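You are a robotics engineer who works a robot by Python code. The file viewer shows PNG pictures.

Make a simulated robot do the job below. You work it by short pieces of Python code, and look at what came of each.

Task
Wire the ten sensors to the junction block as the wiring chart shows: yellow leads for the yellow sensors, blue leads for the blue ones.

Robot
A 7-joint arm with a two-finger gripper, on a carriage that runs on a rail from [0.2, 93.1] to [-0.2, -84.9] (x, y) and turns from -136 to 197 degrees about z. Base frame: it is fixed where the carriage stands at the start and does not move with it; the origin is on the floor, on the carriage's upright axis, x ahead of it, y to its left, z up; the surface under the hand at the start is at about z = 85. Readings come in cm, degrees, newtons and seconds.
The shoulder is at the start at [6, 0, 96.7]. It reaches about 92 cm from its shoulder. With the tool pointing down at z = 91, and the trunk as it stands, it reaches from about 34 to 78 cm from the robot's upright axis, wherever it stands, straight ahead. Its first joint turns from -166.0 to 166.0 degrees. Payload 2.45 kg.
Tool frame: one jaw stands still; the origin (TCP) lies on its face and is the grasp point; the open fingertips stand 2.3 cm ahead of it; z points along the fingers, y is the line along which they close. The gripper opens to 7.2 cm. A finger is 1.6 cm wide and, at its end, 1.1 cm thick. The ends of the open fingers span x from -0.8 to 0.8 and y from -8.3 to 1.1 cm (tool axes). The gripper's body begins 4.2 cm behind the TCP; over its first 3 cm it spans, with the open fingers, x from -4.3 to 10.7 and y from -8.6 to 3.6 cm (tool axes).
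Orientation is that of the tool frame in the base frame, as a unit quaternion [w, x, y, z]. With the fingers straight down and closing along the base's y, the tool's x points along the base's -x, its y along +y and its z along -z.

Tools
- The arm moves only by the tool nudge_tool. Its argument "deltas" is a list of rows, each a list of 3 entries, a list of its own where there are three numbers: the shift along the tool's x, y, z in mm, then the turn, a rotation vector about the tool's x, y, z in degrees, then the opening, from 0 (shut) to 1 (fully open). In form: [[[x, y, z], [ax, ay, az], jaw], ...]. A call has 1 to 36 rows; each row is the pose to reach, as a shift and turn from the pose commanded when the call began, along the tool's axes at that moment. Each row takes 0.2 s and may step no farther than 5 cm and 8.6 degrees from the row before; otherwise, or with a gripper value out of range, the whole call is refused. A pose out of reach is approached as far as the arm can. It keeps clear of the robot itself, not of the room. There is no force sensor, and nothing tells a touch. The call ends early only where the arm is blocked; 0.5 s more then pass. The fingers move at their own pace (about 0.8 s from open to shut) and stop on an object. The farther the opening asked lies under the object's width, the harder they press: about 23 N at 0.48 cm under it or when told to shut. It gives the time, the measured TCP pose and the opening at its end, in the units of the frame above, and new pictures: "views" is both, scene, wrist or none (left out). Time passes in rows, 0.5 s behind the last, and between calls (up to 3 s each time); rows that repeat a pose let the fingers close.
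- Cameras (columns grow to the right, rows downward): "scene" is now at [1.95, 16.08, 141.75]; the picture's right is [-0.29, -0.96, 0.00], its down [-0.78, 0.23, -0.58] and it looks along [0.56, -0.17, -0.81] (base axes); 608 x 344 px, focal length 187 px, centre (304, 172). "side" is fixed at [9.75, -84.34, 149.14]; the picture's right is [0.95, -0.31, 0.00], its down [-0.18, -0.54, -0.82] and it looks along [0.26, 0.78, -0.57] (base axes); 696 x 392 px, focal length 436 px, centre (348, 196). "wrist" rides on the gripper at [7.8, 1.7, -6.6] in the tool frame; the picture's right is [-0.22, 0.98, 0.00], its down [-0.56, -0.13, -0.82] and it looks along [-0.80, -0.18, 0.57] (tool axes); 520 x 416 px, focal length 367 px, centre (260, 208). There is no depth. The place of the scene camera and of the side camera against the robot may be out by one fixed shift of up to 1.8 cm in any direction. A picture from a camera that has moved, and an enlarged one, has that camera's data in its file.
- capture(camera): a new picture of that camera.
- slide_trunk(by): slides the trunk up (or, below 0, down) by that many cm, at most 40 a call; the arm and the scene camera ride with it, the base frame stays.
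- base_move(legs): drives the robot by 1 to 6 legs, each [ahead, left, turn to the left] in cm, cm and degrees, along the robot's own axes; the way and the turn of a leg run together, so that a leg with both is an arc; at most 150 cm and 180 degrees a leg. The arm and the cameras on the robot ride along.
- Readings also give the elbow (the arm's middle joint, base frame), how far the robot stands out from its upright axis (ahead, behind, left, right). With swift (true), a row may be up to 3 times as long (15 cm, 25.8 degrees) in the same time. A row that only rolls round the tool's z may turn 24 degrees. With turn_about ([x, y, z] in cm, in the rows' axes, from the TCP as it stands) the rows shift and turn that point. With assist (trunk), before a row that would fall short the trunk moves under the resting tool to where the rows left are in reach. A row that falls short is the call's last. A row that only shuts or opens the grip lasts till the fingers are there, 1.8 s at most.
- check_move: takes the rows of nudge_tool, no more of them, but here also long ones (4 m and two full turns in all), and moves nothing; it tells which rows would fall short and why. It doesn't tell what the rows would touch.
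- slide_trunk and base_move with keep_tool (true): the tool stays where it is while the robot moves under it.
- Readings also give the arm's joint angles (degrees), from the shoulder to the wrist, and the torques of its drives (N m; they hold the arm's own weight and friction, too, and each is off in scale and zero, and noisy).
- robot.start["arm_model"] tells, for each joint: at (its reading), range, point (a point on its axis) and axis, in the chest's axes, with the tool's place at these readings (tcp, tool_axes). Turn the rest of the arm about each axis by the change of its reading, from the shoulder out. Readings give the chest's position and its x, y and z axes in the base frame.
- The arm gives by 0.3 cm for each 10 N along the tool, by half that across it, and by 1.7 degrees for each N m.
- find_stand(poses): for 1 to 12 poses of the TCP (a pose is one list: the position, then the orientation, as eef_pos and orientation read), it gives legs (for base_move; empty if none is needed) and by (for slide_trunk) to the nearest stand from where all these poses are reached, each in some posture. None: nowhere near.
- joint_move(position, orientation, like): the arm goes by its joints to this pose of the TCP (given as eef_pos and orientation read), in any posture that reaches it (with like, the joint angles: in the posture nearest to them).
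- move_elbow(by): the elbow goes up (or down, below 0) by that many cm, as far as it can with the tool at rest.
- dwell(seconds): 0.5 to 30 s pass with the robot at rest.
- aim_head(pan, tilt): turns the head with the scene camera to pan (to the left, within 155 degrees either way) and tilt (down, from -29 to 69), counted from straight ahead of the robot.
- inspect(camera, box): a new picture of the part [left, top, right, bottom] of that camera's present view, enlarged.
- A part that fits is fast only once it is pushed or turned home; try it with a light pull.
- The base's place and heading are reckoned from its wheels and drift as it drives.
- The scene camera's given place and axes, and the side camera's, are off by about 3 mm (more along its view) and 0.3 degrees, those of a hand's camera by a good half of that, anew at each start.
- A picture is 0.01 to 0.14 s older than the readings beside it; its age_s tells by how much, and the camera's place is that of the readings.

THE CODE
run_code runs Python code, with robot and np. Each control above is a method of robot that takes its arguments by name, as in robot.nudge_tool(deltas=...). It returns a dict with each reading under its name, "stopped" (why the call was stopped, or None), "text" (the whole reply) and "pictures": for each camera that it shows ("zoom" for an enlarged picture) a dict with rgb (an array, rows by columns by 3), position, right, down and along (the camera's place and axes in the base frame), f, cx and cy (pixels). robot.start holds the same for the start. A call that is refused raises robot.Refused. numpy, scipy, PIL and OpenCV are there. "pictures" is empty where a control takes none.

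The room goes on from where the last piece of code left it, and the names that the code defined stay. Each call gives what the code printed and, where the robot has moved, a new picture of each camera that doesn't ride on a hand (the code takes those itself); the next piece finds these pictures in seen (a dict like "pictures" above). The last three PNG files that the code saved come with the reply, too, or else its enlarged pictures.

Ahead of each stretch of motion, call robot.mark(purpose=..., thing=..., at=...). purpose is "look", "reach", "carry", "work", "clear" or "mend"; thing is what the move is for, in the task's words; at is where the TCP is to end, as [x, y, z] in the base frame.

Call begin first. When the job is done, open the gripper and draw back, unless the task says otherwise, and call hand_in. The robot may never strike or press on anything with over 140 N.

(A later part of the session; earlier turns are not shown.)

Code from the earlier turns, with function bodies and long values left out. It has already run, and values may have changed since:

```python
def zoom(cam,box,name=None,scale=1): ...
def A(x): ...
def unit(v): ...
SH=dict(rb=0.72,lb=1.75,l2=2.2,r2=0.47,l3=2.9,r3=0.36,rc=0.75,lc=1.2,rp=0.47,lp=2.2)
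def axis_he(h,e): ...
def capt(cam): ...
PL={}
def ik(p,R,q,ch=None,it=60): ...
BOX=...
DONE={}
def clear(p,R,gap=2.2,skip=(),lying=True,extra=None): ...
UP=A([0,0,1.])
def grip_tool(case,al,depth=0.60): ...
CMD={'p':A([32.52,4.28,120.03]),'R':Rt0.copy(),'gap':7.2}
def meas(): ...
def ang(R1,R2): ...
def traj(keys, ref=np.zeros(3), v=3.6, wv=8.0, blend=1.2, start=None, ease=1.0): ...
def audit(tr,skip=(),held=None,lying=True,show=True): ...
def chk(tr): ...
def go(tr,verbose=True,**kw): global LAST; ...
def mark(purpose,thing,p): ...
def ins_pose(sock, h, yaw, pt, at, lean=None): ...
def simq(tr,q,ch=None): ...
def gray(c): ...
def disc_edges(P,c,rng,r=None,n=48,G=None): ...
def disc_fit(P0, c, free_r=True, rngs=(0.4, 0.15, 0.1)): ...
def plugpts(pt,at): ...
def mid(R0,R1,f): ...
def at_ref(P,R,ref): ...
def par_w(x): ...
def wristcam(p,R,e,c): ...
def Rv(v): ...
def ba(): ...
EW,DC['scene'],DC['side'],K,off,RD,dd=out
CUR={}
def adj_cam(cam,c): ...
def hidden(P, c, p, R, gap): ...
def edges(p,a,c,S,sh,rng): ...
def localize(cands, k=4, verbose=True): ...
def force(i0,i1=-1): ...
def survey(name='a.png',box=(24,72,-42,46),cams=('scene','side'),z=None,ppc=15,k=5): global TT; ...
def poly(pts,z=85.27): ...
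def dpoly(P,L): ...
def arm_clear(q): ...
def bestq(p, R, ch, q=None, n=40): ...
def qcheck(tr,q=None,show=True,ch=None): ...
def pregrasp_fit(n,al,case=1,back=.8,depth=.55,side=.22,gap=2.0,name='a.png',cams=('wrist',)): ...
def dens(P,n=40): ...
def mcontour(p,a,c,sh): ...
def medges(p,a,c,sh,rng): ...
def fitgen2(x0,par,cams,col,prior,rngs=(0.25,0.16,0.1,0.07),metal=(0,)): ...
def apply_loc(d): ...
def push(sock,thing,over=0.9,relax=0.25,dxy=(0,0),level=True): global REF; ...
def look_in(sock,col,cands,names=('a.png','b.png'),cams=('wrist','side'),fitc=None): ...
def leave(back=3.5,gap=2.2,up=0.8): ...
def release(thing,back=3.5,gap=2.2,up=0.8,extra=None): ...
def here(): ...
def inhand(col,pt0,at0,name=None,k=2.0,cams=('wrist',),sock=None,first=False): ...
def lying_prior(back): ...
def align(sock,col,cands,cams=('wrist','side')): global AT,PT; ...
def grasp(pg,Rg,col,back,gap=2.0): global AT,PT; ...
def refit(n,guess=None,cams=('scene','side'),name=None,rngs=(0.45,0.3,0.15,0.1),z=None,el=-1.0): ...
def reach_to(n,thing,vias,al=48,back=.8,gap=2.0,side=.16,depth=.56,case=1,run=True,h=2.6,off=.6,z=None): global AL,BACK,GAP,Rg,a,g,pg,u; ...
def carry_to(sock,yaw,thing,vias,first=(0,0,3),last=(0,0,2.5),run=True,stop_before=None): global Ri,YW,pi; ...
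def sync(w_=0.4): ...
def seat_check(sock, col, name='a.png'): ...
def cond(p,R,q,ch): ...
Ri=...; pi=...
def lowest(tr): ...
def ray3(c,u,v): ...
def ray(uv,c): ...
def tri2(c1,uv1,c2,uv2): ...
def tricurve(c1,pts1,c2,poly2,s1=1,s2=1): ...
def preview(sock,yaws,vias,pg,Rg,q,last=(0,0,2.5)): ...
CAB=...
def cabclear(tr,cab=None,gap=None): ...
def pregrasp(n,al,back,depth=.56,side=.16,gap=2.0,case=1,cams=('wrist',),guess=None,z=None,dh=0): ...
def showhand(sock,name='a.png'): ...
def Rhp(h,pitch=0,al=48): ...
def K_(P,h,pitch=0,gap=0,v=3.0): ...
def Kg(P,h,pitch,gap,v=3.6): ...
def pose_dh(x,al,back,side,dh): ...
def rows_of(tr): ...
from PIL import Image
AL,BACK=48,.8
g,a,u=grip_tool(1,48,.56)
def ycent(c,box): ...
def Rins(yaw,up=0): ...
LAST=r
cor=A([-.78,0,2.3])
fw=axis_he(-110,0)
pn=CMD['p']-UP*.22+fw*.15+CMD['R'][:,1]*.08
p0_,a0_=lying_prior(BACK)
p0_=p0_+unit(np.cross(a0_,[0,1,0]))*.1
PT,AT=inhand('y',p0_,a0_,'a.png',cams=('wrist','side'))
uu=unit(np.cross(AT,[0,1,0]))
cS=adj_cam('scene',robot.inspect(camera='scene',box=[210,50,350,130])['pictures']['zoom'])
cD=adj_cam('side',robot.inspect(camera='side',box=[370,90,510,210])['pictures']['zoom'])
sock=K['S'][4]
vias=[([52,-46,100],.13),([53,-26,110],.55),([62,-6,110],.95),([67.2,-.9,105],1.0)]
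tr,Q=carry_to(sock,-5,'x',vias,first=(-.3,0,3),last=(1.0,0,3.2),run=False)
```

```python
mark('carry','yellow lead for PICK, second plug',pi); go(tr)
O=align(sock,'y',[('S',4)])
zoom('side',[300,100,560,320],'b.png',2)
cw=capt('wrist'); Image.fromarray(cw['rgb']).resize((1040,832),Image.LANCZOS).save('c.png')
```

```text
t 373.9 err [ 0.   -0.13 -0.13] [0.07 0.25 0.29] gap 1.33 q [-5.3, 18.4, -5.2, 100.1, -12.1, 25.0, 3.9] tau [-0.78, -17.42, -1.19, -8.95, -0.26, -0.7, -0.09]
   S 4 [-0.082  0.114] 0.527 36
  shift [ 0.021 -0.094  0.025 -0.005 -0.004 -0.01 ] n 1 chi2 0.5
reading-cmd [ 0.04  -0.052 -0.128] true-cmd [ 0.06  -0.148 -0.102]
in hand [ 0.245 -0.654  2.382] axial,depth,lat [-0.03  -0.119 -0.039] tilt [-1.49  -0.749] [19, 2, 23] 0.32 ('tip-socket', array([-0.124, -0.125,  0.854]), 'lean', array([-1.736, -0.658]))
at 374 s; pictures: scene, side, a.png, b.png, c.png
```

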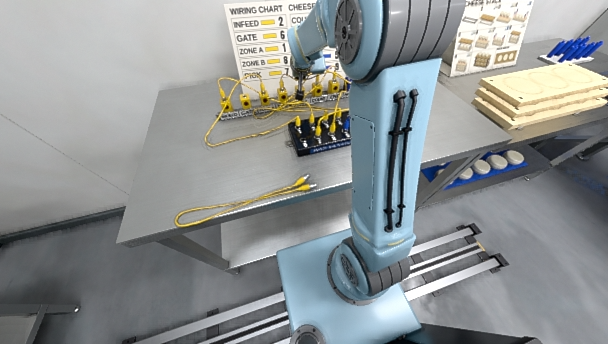

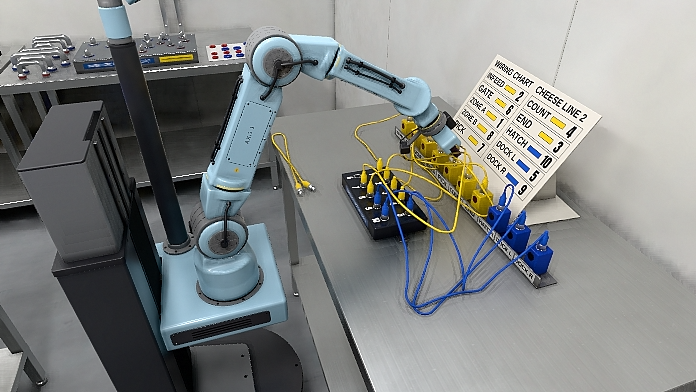

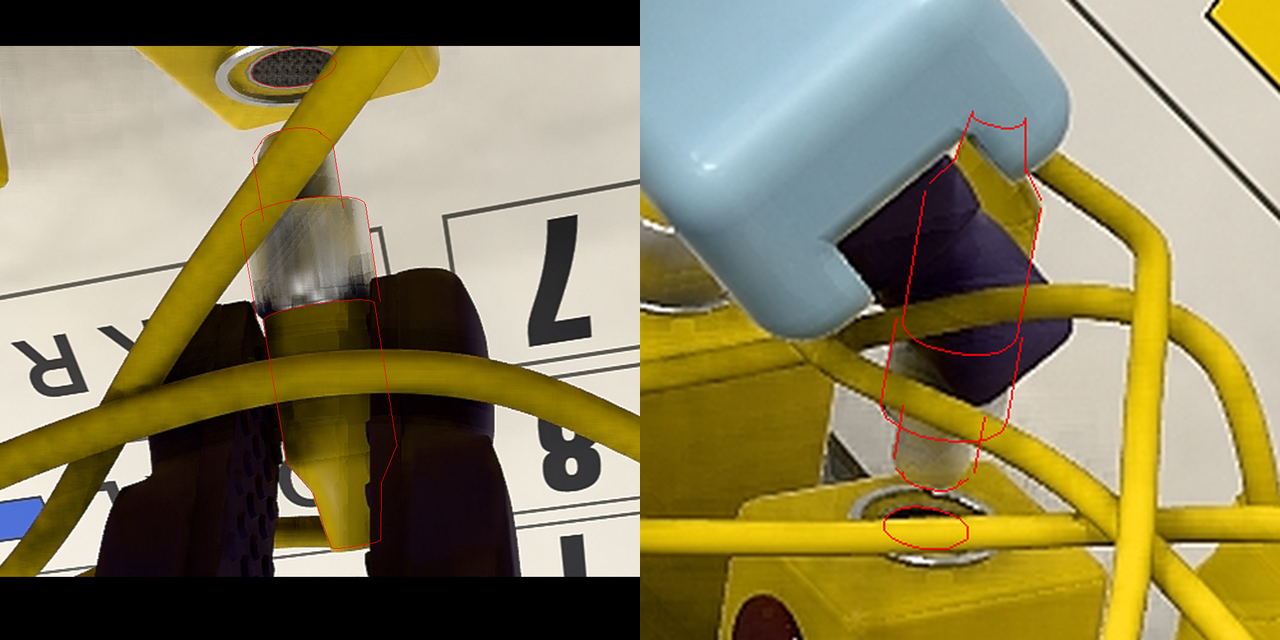

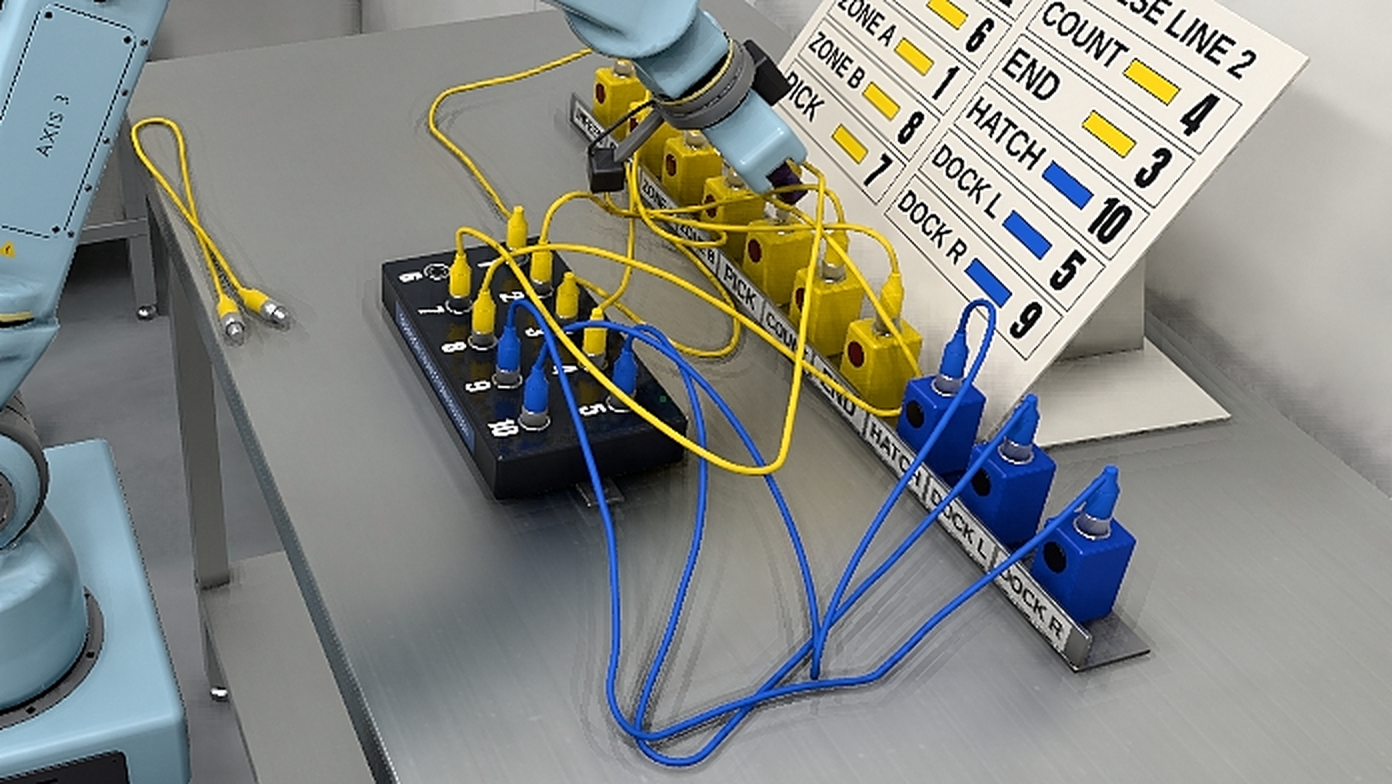

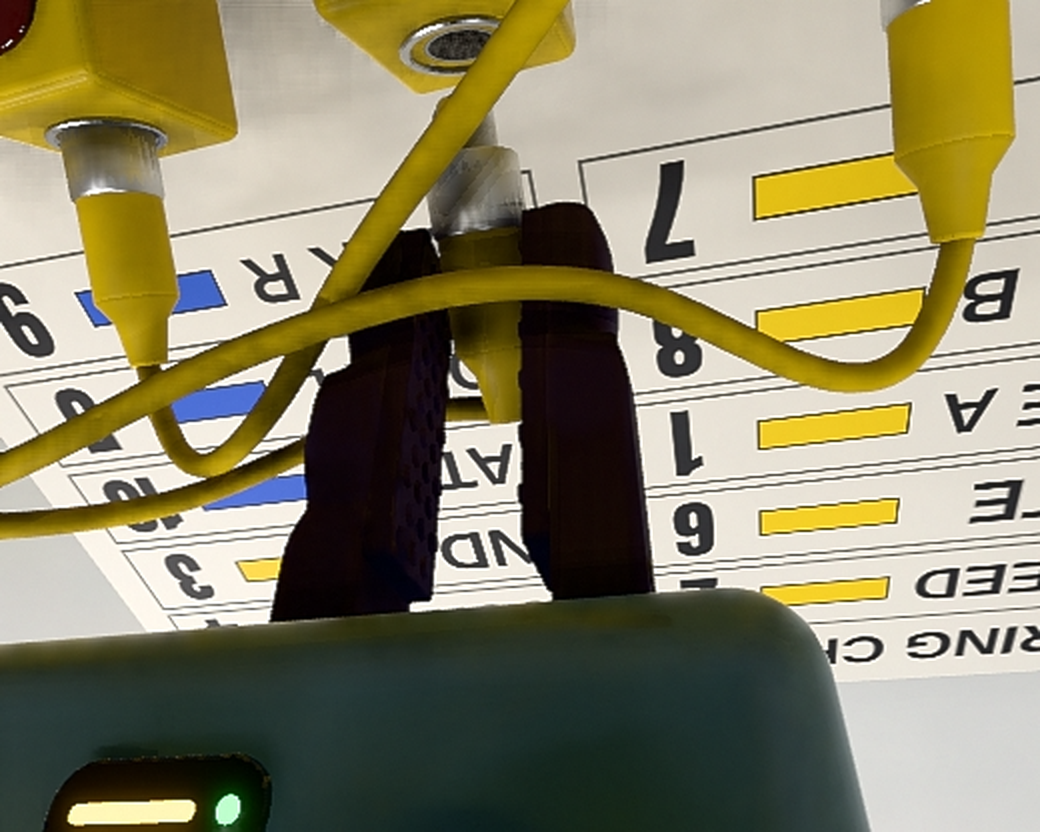

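```python
AT=Ri.T@(-UP); PT=Ri.T@(sock+UP*(1.85+SH['lc'])-pi); print(PT,AT); showhand(sock)
```

```text
[ 0.174 -0.686  2.482] [0.648 0.001 0.761]
tip-socket [ 0.049 -0.142  0.823] lean [-0.184  0.023]
at 374 s; pictures: a.png
```

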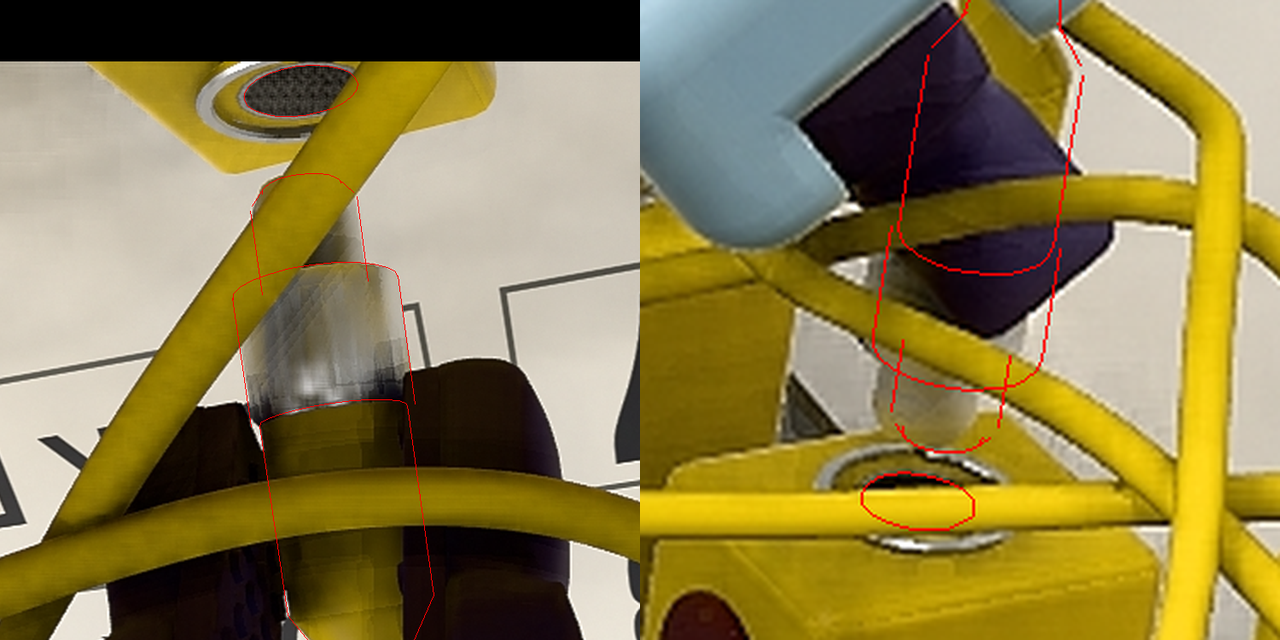

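```python
push(sock,'yellow lead into PICK',level=False,dxy=(.16,-.01))
seat_check(sock,'y')
```

```text
seated clearance {'body': (4.52, 'COUNT'), 'cam': (3.97, '2'), 'wrist': (8.14, 'ZONE B'), 'fing': (0.98, 'S4')}
t 376.0 err [ 0.11 -0.02  0.14] [-0.04  0.15  0.25] gap 1.33 q [-5.8, 19.5, -5.7, 101.8, -11.7, 21.6, 5.6] tau [-1.58, -15.81, -0.27, -8.25, -0.06, -0.91, -0.1]
force [-2.969 -1.512  2.982]
collar above socket (side) 0.0 [0] 0.0 | hand: -0.07
at 376 s; pictures: scene, side, a.png
```

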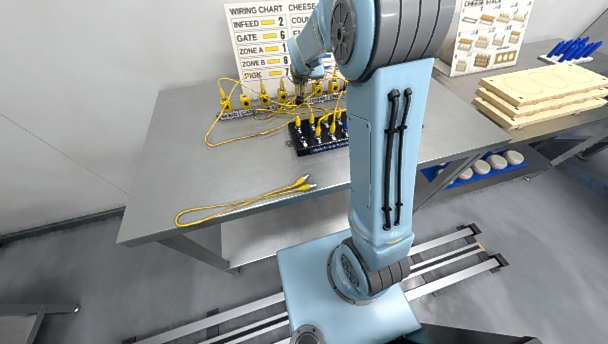

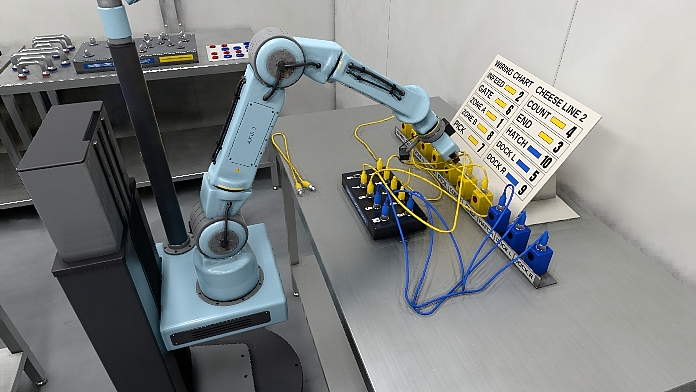

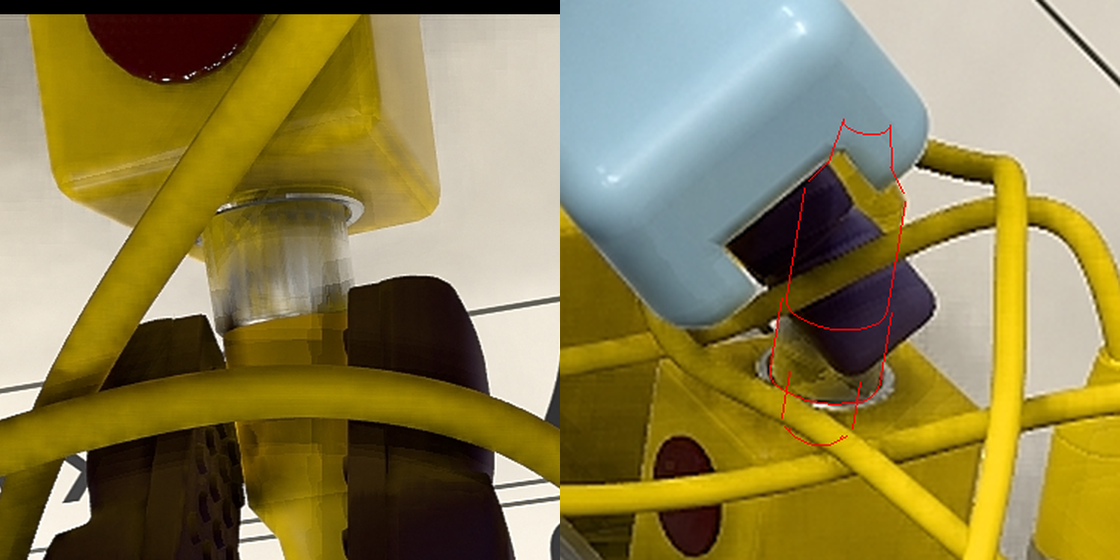

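```python
DONE['PICK']=sock
R_=CMD['R']; pe=CMD['p']+R_[:,1]*.32-R_[:,2]*3.2+UP*8
release('yellow lead in PICK',back=3.0,gap=2.1,up=1.0,extra=[(pe,R_,2.1,2.8)]); here(); sync()
print(CMD['p']+CMD['R']@g)
i3=refit('L5a',cams=('scene','side')); i4=refit('L5b',cams=('scene','side'))
zoom('side',[340,90,540,260],'a.png',2)
survey('b.png',box=(22,50,0,52),cams=('scene',),ppc=24)
```

```text
t 378.4 err [-0.15 -0.14 -0.18] [-0.14  0.4   0.21] gap 2.16 q [-6.7, 12.6, -5.7, 93.1, -15.7, 40.1, -0.8] tau [0.07, -16.6, -0.61, -9.64, -0.23, -0.79, -0.15]
[ 63.893  -0.174 103.561]
L5a [ 29.799   8.696  85.77  -62.492  -1.   ] [52, 42] 0.29 moved [ 0.019 -0.003  0.079]
L5b [ 26.963   7.915  85.77  -90.724  -1.   ] [52, 40] 0.38 moved [0.013 0.    0.221]
at 378 s; pictures: scene, side, a.png, b.png
```

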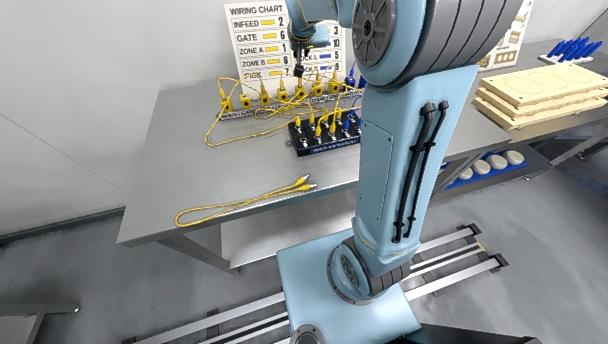

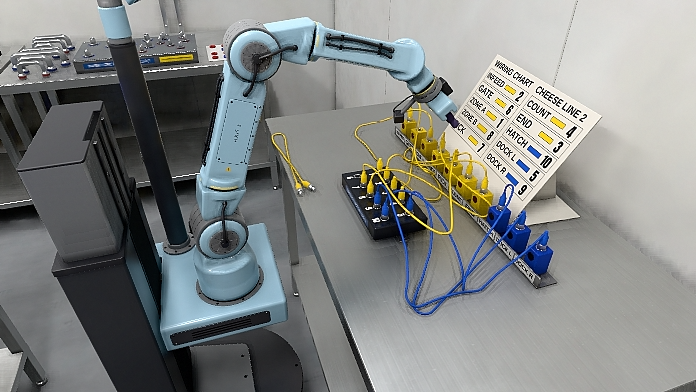

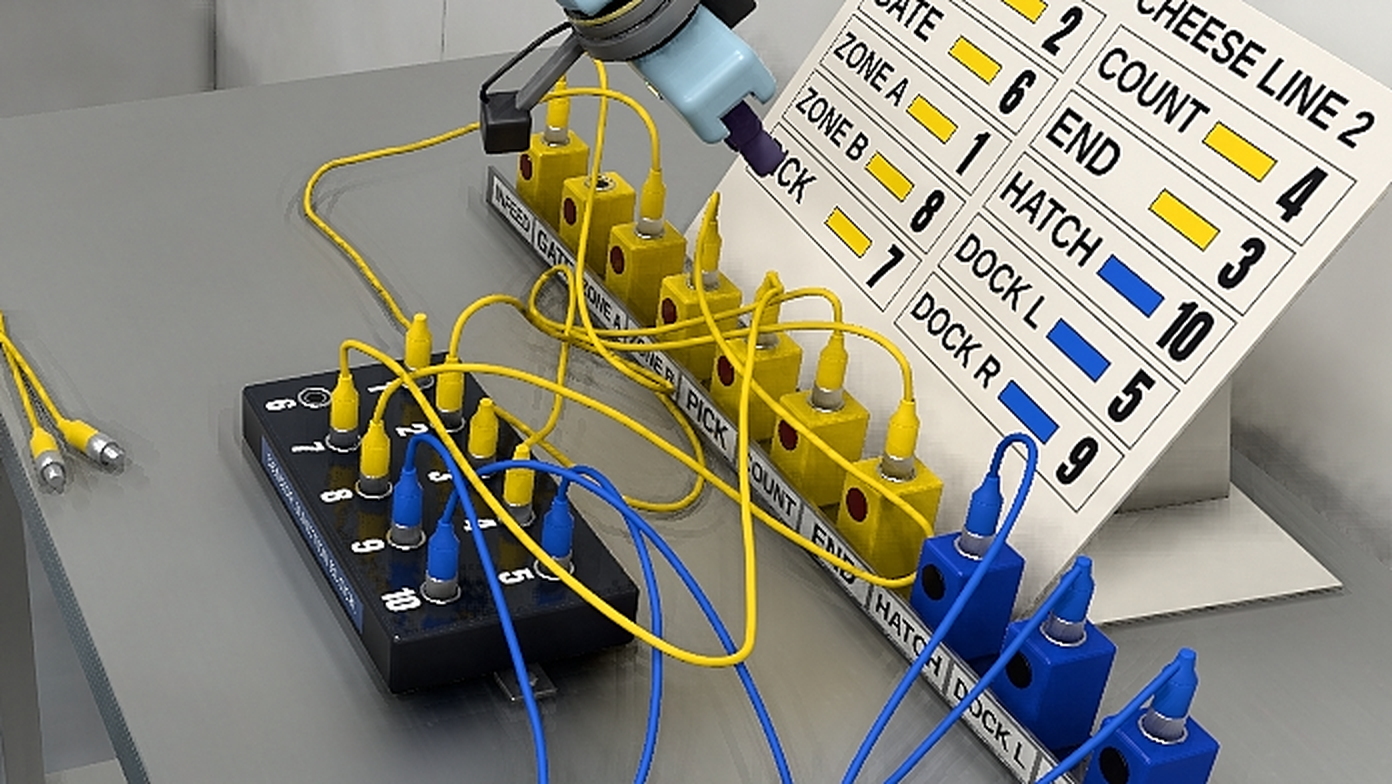

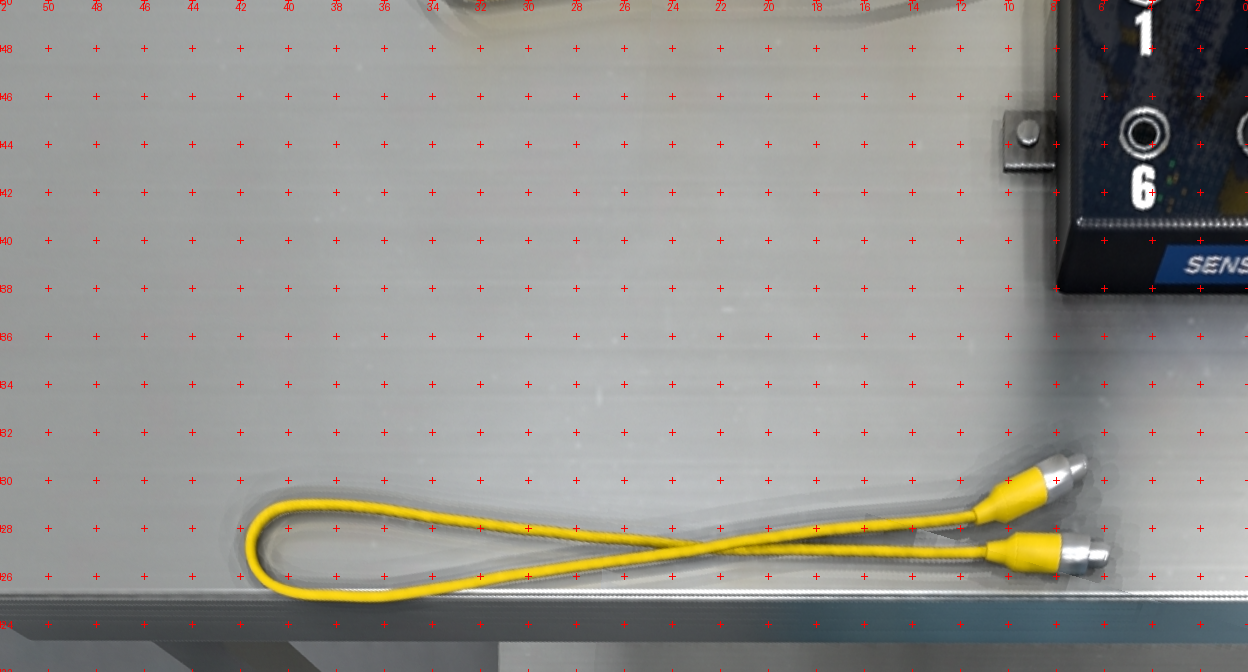

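```python
AL,BACK,GAP=48,.8,2.0; g,a,u=grip_tool(1,48,.56)
x=PL['L5a'][0].copy(); pg,Rg=pose_dh(x,48,.8,.16,-8); print('at grasp',clear(pg,Rg,GAP,skip=('L5a',)))
R0=CMD['R']; pre=pg+UP*2.6+Rg[:,1]*.4
ks=[(at_ref(P,mid(R0,Rg,f),g),mid(R0,Rg,f),GAP) for P,f in [([58,3,106],.15),([44,9,104],.55),([33,10,96],.92)]]
tr=traj(ks+[(pre+UP*2.5,Rg,GAP),(pre,Rg,GAP,2.2)],ref=g); audit(tr); Q=qcheck(tr); r=chk(tr); print(Q[::3].round())
print(ik(pg,Rg,Q[-1,:7],A(LAST['chest position'])))
viasG=[([38,13,92],.05),([48,22,98],.2),([58,34,104],.5),([64,39,107],.78),([67,22,106],1.0)]
preview(K['S'][1],(-10,5,20),viasG,pg,Rg,Q[-1,:7])
```

```text
at grasp {'body': (2.21, 'table'), 'cam': (10.34, 'L5b'), 'wrist': (5.22, 'table'), 'fing': (-0.34, 'L5b')}
21 rows, max step [3.3 7.9] {'body': (4.81, 'table', 20), 'cam': (10.64, '2', 0), 'wrist': (7.82, 'table', 20), 'fing': (1.32, 'L5b', 20)}
end q [-34.   3.  20. 139. -67.  89. -58.] margin [130.  81. 127.   8.  96.  67. 104.] dq [2. 2. 2. 6. 4. 7. 6.] ikerr 0.0 min|q6| 41.0 arm clear 12.9 elbow [ 10.   4. 125.]
every row is in reach
[[ -7.  12.  -6.  93. -16.  41.  -1.   0.]
 [-11.   7.  -3.  94. -28.  58. -17.   0.]
 [-15.   3.   0.  99. -39.  71. -32.   0.]
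 [-20.  -0.   5. 103. -50.  85. -46.   0.]
 [-24.  -2.   9. 113. -59.  92. -58.   0.]
 [-28.  -2.  14. 123. -66.  96. -67.   0.]
 [-33.   0.  19. 137. -67.  92. -62.   0.]]
(array([-33.826,   6.702,  19.732, 141.105, -67.191,  84.683, -51.378]), np.float64(0.0005110721510368603))
yaw -10 30 {'body': (4.42, 'INFEED'), 'cam': (7.34, 'table'), 'wrist': (7.69, 'INFEED'), 'fing': (0.82, 'S1')}
end q [ -35.   59.  -98.    3.  -75.  164. -110.] margin [123.  48.  49.   0.  77.   0.  62.] dq [ 8. 17. 22. 14. 17. 46. 45.] ikerr 39.22 min|q6| 85.0 arm clear -0.1 elbow [ 36.  17. 106.]
yaw 5 30 {'body': (3.76, 'ZONE A'), 'cam': (7.34, 'table'), 'wrist': (8.82, 'ZONE A'), 'fing': (0.82, 'S1')}
end q [-11.  23.  16.  94. -49.  33.  40.] margin [127.  70. 127.   6.  94.  49. 104.] dq [ 6.  6.  3. 14.  4. 12. 14.] ikerr 0.01 min|q6| 33.0 arm clear 7.2 elbow [ 25.   5. 121.]
yaw 20 29 {'body': (2.6, 'ZONE A'), 'cam': (7.34, 'table'), 'wrist': (7.58, 'ZONE A'), 'fing': (0.82, 'S1')}
end q [ -2.  23.  23.  95. -29.  26.  11.] margin [130.  74. 122.   6.  94.  52. 101.] dq [ 6.  6.  3. 12.  5. 12. 10.] ikerr 0.01 min|q6| 26.0 arm clear 8.0 elbow [ 25.   2. 121.]
at 378 s; pictures: scene, side
```

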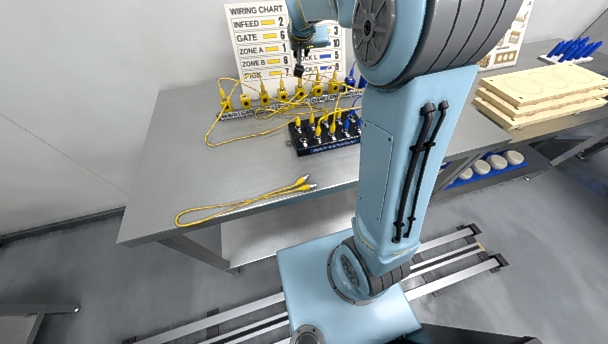

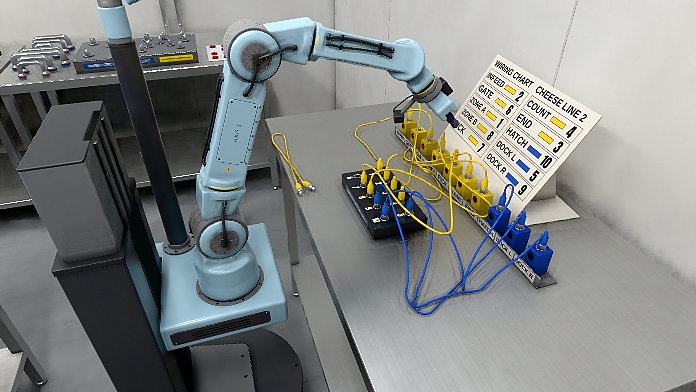

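```python
mark('reach','yellow lead for GATE, first plug',pg); go(tr)
here(); refit('L5b',cams=('wrist',))
pg,Rg=pregrasp('L5a',AL,BACK,side=.16,gap=2.0,dh=-8)
yy=Rg[:,1]; fw=unit(np.cross(UP,yy)); tipc=pg+Rg@A([-.8,0,2.3]); print(fw)
for nm in ('L5a','L5b'):
    x=PL[nm][0]
    for s in (1.19,0,-1,-1.8,-2.95):
        P=x[:3]+axis_he(x[3],0)*s; print(nm,s,'fwd',round((P-tipc)@fw,2),'tool y',round((P-pg)@yy,2))
```

```text
t 383.1 err [0.01 0.01 0.06] [ 0.11 -0.12 -0.2 ] gap 2.03 q [-32.8, 2.7, 20.3, 139.4, -66.8, 89.0, -57.6] tau [-0.3, -8.06, -0.38, -5.77, -0.45, 0.17, 0.13]
L5b [ 26.92    8.036  85.77  -91.525  -1.   ] [26, 35] 0.26 moved [-0.043  0.121 -0.802]
reading-cmd [0.07  0.017 0.027]
L5a [ 29.743   8.814  85.77  -64.645  -1.   ] [33, 37] 0.31 moved [-0.056  0.118 -2.153]
to go [ 0.308  0.291 -2.627] turn 2.2 {'body': (2.21, 'table'), 'cam': (10.38, 'L5b'), 'wrist': (5.22, 'table'), 'fing': (-0.34, 'L5b')}
[ 0.298 -0.954  0.   ]
L5a 1.19 fwd 1.93 tool y -1.14
L5a 0 fwd 0.75 tool y -0.97
L5a -1 fwd -0.24 tool y -0.83
L5a -1.8 fwd -1.04 tool y -0.72
L5a -2.95 fwd -2.17 tool y -0.56
L5b 1.19 fwd 1.77 tool y 2.34
L5b 0 fwd 0.65 tool y 1.96
L5b -1 fwd -0.3 tool y 1.63
L5b -1.8 fwd -1.06 tool y 1.37
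L5b -2.95 fwd -2.14 tool y 1.0
at 383 s; pictures: scene, side, a.png
```

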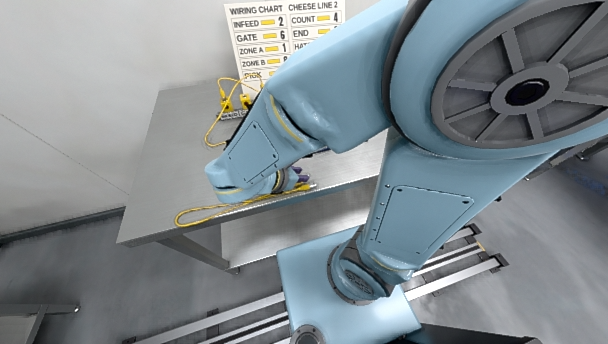

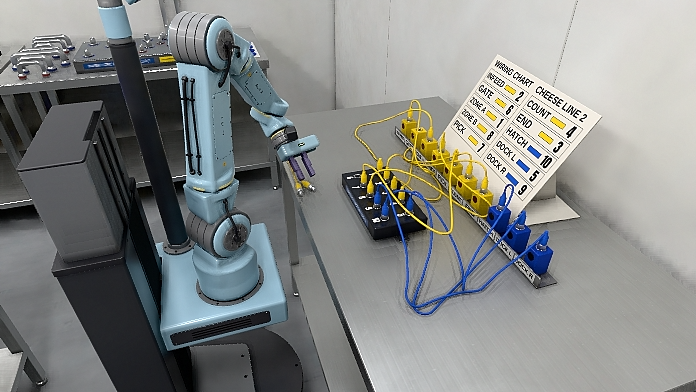

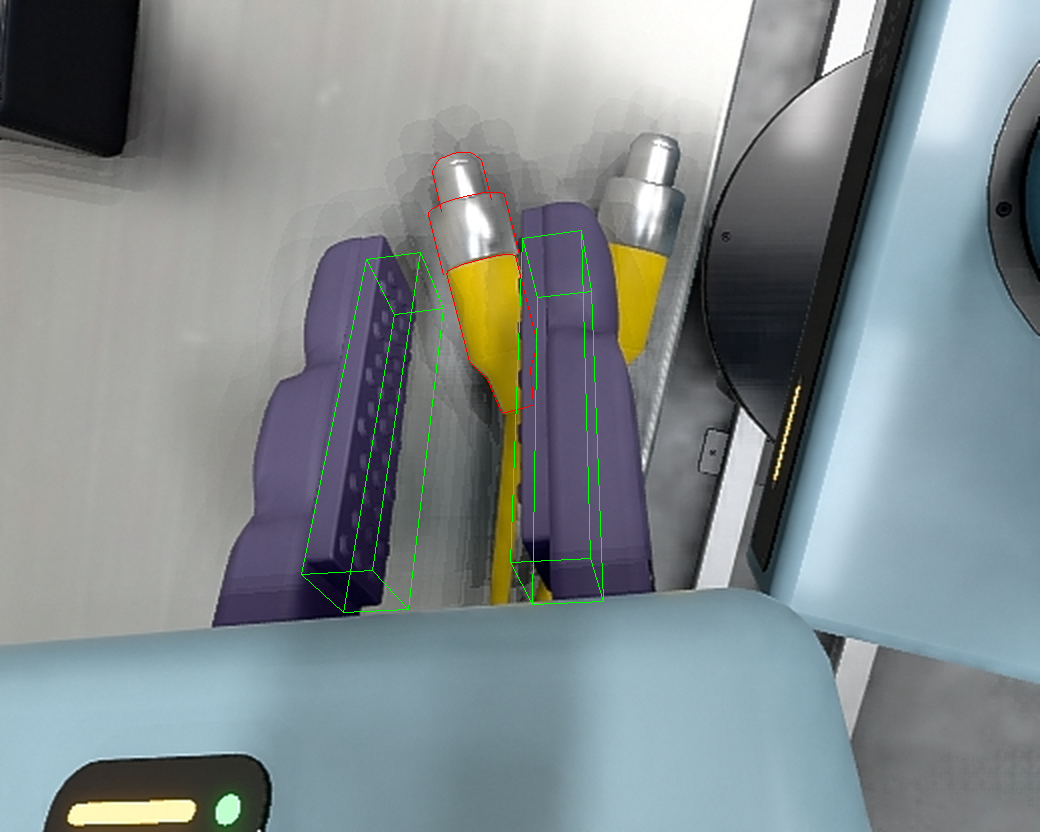

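```python
pg=pg-yy*.15
grasp(pg,Rg,'y',BACK); PL.pop('L5a')
uu=unit(np.cross(AT,[0,1,0])); print('depth',(cor-PT)@uu)
refit('L5b',cams=('wrist',),name='b.png')
```

```text
t 384.7 err [0.1  0.1  0.12] [-0.03 -0.02  0.01] gap 1.36 q [-33.0, 7.6, 20.3, 139.8, -66.7, 86.1, -51.1] tau [-0.3, -9.75, -0.3, -5.2, -0.32, 0.31, 0.11]
reading-cmd [0.107 0.104 0.095]
in hand [ 0.109 -0.682  2.751] axial,depth,lat [ 0.191  0.099 -0.067] tilt [-1.16  -0.023] [20, 33] 0.35 
depth 0.36501118217426026
L5b [ 26.823   7.989  85.77  -90.653  -1.   ] [40, 44] 0.48 moved [-0.096 -0.047  0.872]
at 385 s; pictures: scene, side, a.png, b.png
```

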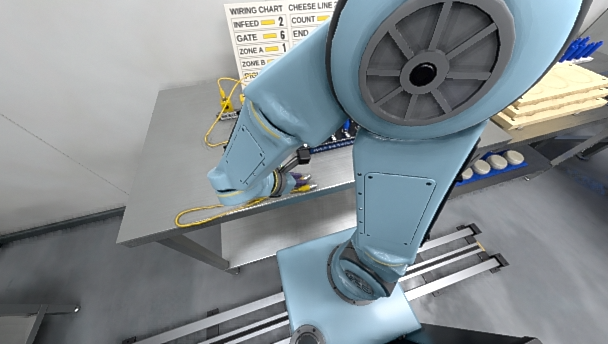

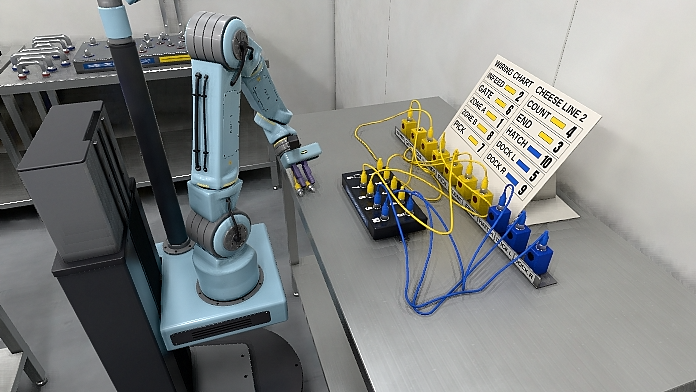

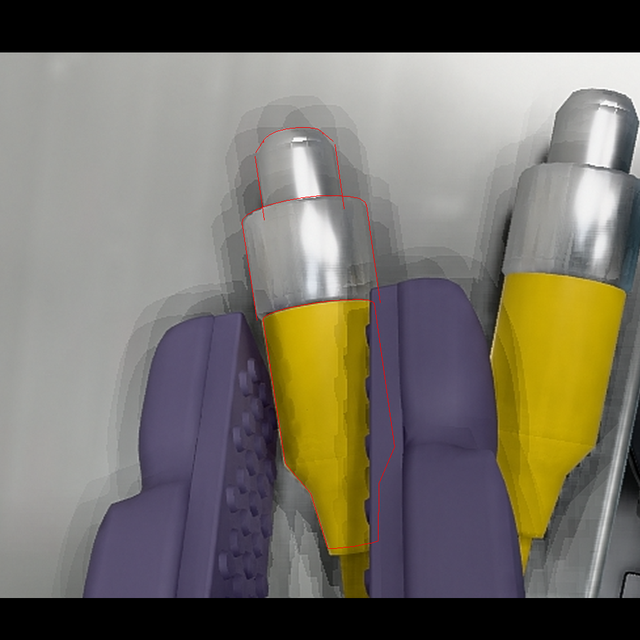

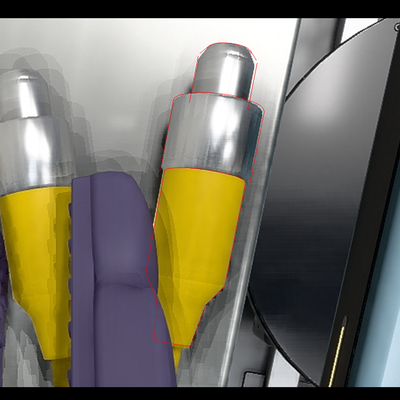

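```python
pn=CMD['p']-UP*.20+fw*.15-yy*.05
mark('mend','yellow lead for GATE, first plug, deeper grip',pn)
go([(CMD['p'],CMD['R'],1.8),(pn,CMD['R'],1.8),(pn,CMD['R'],1.8),(pn,CMD['R'],0)]); here(); print(CUR['p']-CMD['p'])
p0_,a0_=lying_prior(BACK); p0_=p0_+unit(np.cross(a0_,[0,1,0]))*.1
PT,AT=inhand('y',p0_,a0_,'a.png',cams=('wrist','side')); sync()
uu=unit(np.cross(AT,[0,1,0])); print('depth',(cor-PT)@uu)
sock=K['S'][1]
viasG=[([38,13,92],.05),([48,21,98],.22),([57,32,103],.55),([62,36,106],.85),([66.8,22,105.5],1.0)]
for yw in (8,18):
    tr,Q=carry_to(sock,yw,'x',viasG,first=(1.2,.4,2.2),last=(1.0,0,3.4),run=False)
for i,(p_,R_,g_) in enumerate(tr): P=p_+R_@g; print(i,P.round(1),round(np.linalg.norm(P-A([27.3,41.8,85.2])),1),Q[i,:7].round())
```

```text
t 386.4 err [-0.03  0.11 -0.06] [-0.03 -0.02  0.01] gap 1.36 q [-32.9, 8.0, 20.3, 140.0, -66.8, 85.7, -50.5] tau [-0.33, -9.85, -0.3, -5.32, -0.45, 0.35, 0.08]
[ 0.004  0.176 -0.077]
in hand [ 0.311 -0.666  2.51 ] axial,depth,lat [ 0.148  0.023 -0.051] tilt [ 0.065 -0.395] [31, 24, 30] 0.62 
depth 0.6947377341612182
seated {'body': (3.53, 'ZONE A'), 'cam': (7.9, 'table'), 'wrist': (8.55, 'ZONE A'), 'fing': (0.97, 'S1')}
28 rows, max step [3.5 7.8] {'body': (3.52, 'table', 0), 'cam': (9.75, 'table', 27), 'wrist': (6.54, 'table', 0), 'fing': (1.36, 'L5b', 0), 'plug': (0.79, 'S1', 27)}
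end q [-12.  23.  13.  92. -40.  33.  30.] margin [131.  84. 127.   7.  94.  58. 105.] dq [4. 3. 1. 8. 3. 7. 8.] ikerr 0.0 min|q6| 33.0 arm clear 9.7 elbow [ 25.   5. 121.]
every row is in reach
seated {'body': (2.78, 'ZONE A'), 'cam': (7.9, 'table'), 'wrist': (7.77, 'ZONE A'), 'fing': (0.97, 'S1')}
27 rows, max step [3.6 8. ] {'body': (3.55, 'table', 0), 'cam': (9.75, 'table', 26), 'wrist': (6.57, 'table', 0), 'fing': (1.4, 'L5b', 0), 'plug': (0.79, 'S1', 26)}
end q [ -6.  23.  18.  93. -27.  29.  10.] margin [131.  86. 127.   7.  94.  59. 103.] dq [5. 3. 1. 8. 4. 8. 8.] ikerr 0.0 min|q6| 29.0 arm clear 9.8 elbow [ 25.   3. 121.]
every row is in reach
0 [29.7  9.6 85.8] 32.3 [-33.   8.  20. 140. -67.  86. -51.]
1 [30.5  9.9 87.1] 32.1 [-32.   7.  20. 137. -67.  88. -55.]
2 [32.6 10.7 88.9] 31.7 [-31.   7.  18. 132. -69.  91. -60.]
3 [35.5 11.9 90.5] 31.4 [-30.   8.  17. 126. -69.  93. -63.]
4 [38.3 13.4 92.2] 31.2 [-29.  10.  16. 119. -70.  95. -66.]
5 [40.9 15.3 93.7] 31.0 [-29.  12.  16. 112. -69.  98. -68.]
6 [43.4 17.3 95.2] 31.0 [-29.  14.  15. 105. -68. 100. -68.]
7 [45.9 19.4 96.8] 31.4 [-29.  17.  15.  97. -68. 102. -69.]
8 [48.2 21.4 98.1] 31.9 [-29.  20.  14.  89. -67. 104. -68.]
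9 [50.2 23.6 99.2] 32.4 [-29.  22.  15.  83. -65. 105. -64.]
10 [ 52.   25.9 100.2] 33.0 [-29.  24.  15.  76. -63. 104. -60.]
11 [ 53.8  28.1 101.2] 33.9 [-29.  27.  15.  70. -61. 104. -55.]
12 [ 55.6  30.3 102.2] 35.0 [-30.  30.  15.  63. -59. 103. -50.]
13 [ 57.2  32.1 103.1] 36.2 [-30.  32.  15.  58. -57. 101. -44.]
14 [ 58.4  33.1 103.8] 37.3 [-30.  32.  16.  56. -54.  97. -36.]
15 [ 59.5  34.  104.5] 38.3 [-29.  32.  17.  56. -51.  92. -28.]
16 [ 60.6  34.9 105.2] 39.4 [-29.  32.  17.  55. -49.  87. -20.]
17 [ 61.7  35.3 105.7] 40.6 [-28.  32.  17.  56. -47.  81. -12.]
18 [ 62.9  33.4 105.9] 42.0 [-25.  30.  18.  60. -44.  73.  -6.]
19 [ 64.   30.1 105.8] 43.7 [-20.  27.  19.  66. -40.  66.  -2.]
20 [ 65.2  26.7 105.7] 45.6 [-15.  25.  19.  71. -36.  59.  -0.]
21 [ 66.3  23.5 105.3] 47.5 [-10.  23.  20.  75. -32.  53.   1.]
22 [ 66.8  21.5 103.7] 48.1 [ -7.  23.  20.  79. -29.  47.   2.]
23 [ 66.9  20.5 101. ] 47.7 [ -6.  23.  20.  84. -28.  41.   4.]
24 [66.8 19.8 98.5] 47.2 [ -5.  23.  20.  88. -27.  36.   6.]
25 [66.4 19.7 96.7] 46.4 [ -5.  23.  19.  91. -27.  32.   8.]
26 [66.1 19.7 95.5] 45.8 [ -6.  23.  18.  93. -27.  30.  10.]
27 [66.  19.7 95.3] 45.7 [ -6.  23.  18.  93. -27.  29.  10.]
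at 386 s; pictures: scene, side, a.png
```

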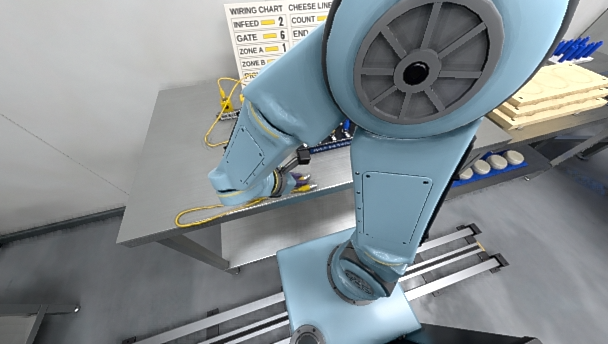

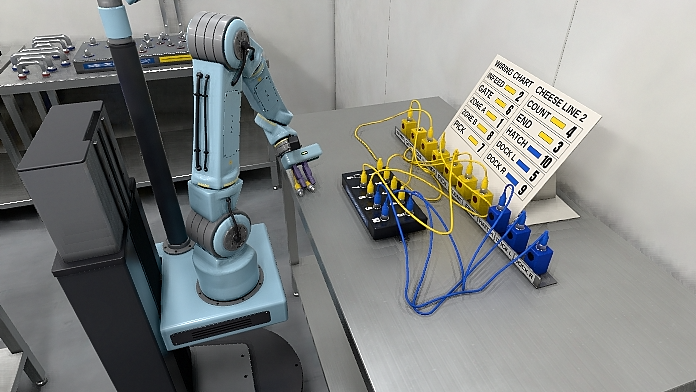

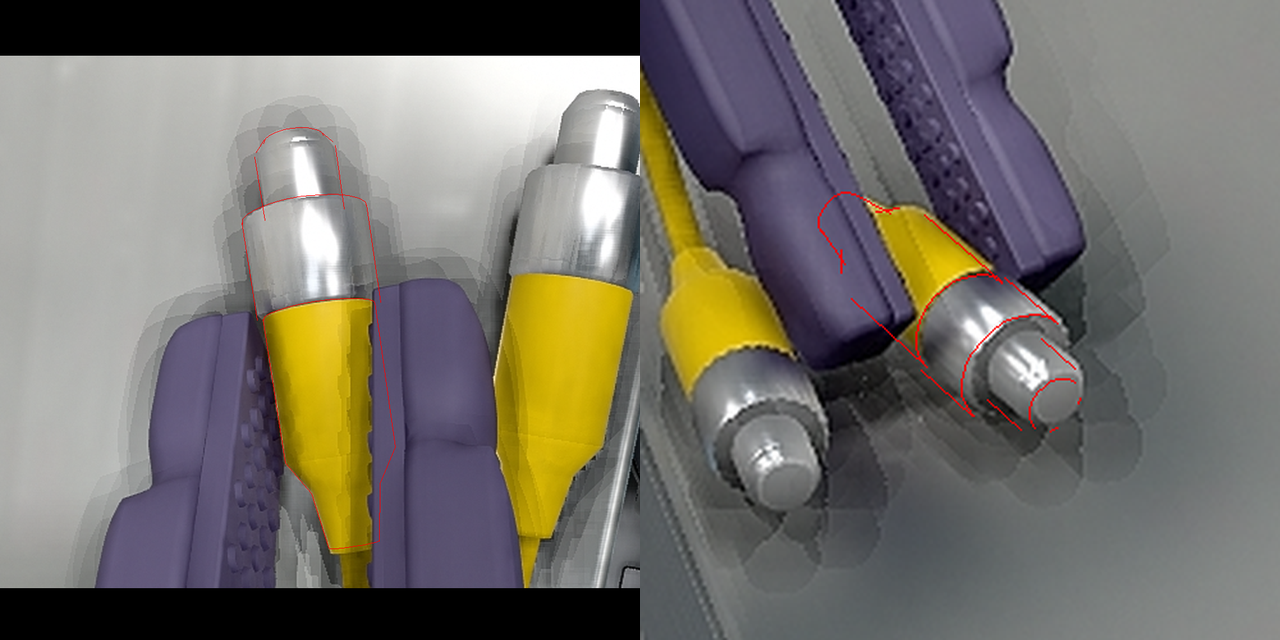

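```python
viasG=[([38.5,11.8,92],.05),([48.5,19.8,98],.22),([57.5,31.5,103],.55),([62.5,36.5,106],.85),([66.8,22,105.5],1.0)]
tr,Q=carry_to(sock,10,'x',viasG,first=(1.2,.1,2.2),last=(1.0,0,3.4),run=False)
for i,(p_,R_,g_) in enumerate(tr[:14]): P=p_+R_@g; print(i,P.round(1),round(np.linalg.norm(P-A([27.3,41.8,85.2])),1),end='; ')
TR2=tr; N1=8
mark('carry','yellow lead for GATE, first plug',pi); go(TR2[:N1])
zoom('side',[250,100,410,220],'a.png',2)
survey('b.png',box=(20,70,-4,54),cams=('scene',),ppc=16)
```

```text
seated {'body': (3.38, 'ZONE A'), 'cam': (7.9, 'table'), 'wrist': (8.39, 'ZONE A'), 'fing': (0.97, 'S1')}
28 rows, max step [3.5 7.8] {'body': (3.54, 'table', 0), 'cam': (9.75, 'table', 27), 'wrist': (6.56, 'table', 0), 'fing': (1.4, 'L5b', 0), 'plug': (0.79, 'S1', 27)}
end q [-11.  23.  14.  93. -37.  32.  26.] margin [131.  84. 127.   7.  94.  60. 104.] dq [5. 3. 1. 8. 3. 8. 8.] ikerr 0.0 min|q6| 32.0 arm clear 9.5 elbow [ 25.   5. 121.]
every row is in reach
0 [29.7  9.5 85.8] 32.4; 1 [30.5  9.6 87.1] 32.4; 2 [32.7 10.2 88.8] 32.3; 3 [35.6 11.  90.4] 32.3; 4 [38.5 12.1 92. ] 32.5; 5 [41.1 13.9 93.5] 32.2; 6 [43.6 15.8 95. ] 32.2; 7 [46.  17.8 96.5] 32.5; 8 [48.4 19.9 97.9] 32.9; 9 [50.2 22.1 99. ] 33.2; 10 [51.9 24.3 99.9] 33.6; 11 [ 53.7  26.5 100.9] 34.3; 12 [ 55.4  28.7 101.8] 35.1; 13 [ 57.   30.8 102.7] 36.2; t 388.5 err [ 0.14 -0.18  0.01] [-0.04 -0.23  0.07] gap 1.33 q [-27.7, 16.1, 13.9, 99.3, -68.3, 100.3, -67.4] tau [0.01, -15.13, 0.15, -8.01, -0.7, -0.21, 0.09]
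at 389 s; pictures: scene, side, a.png, b.png
```

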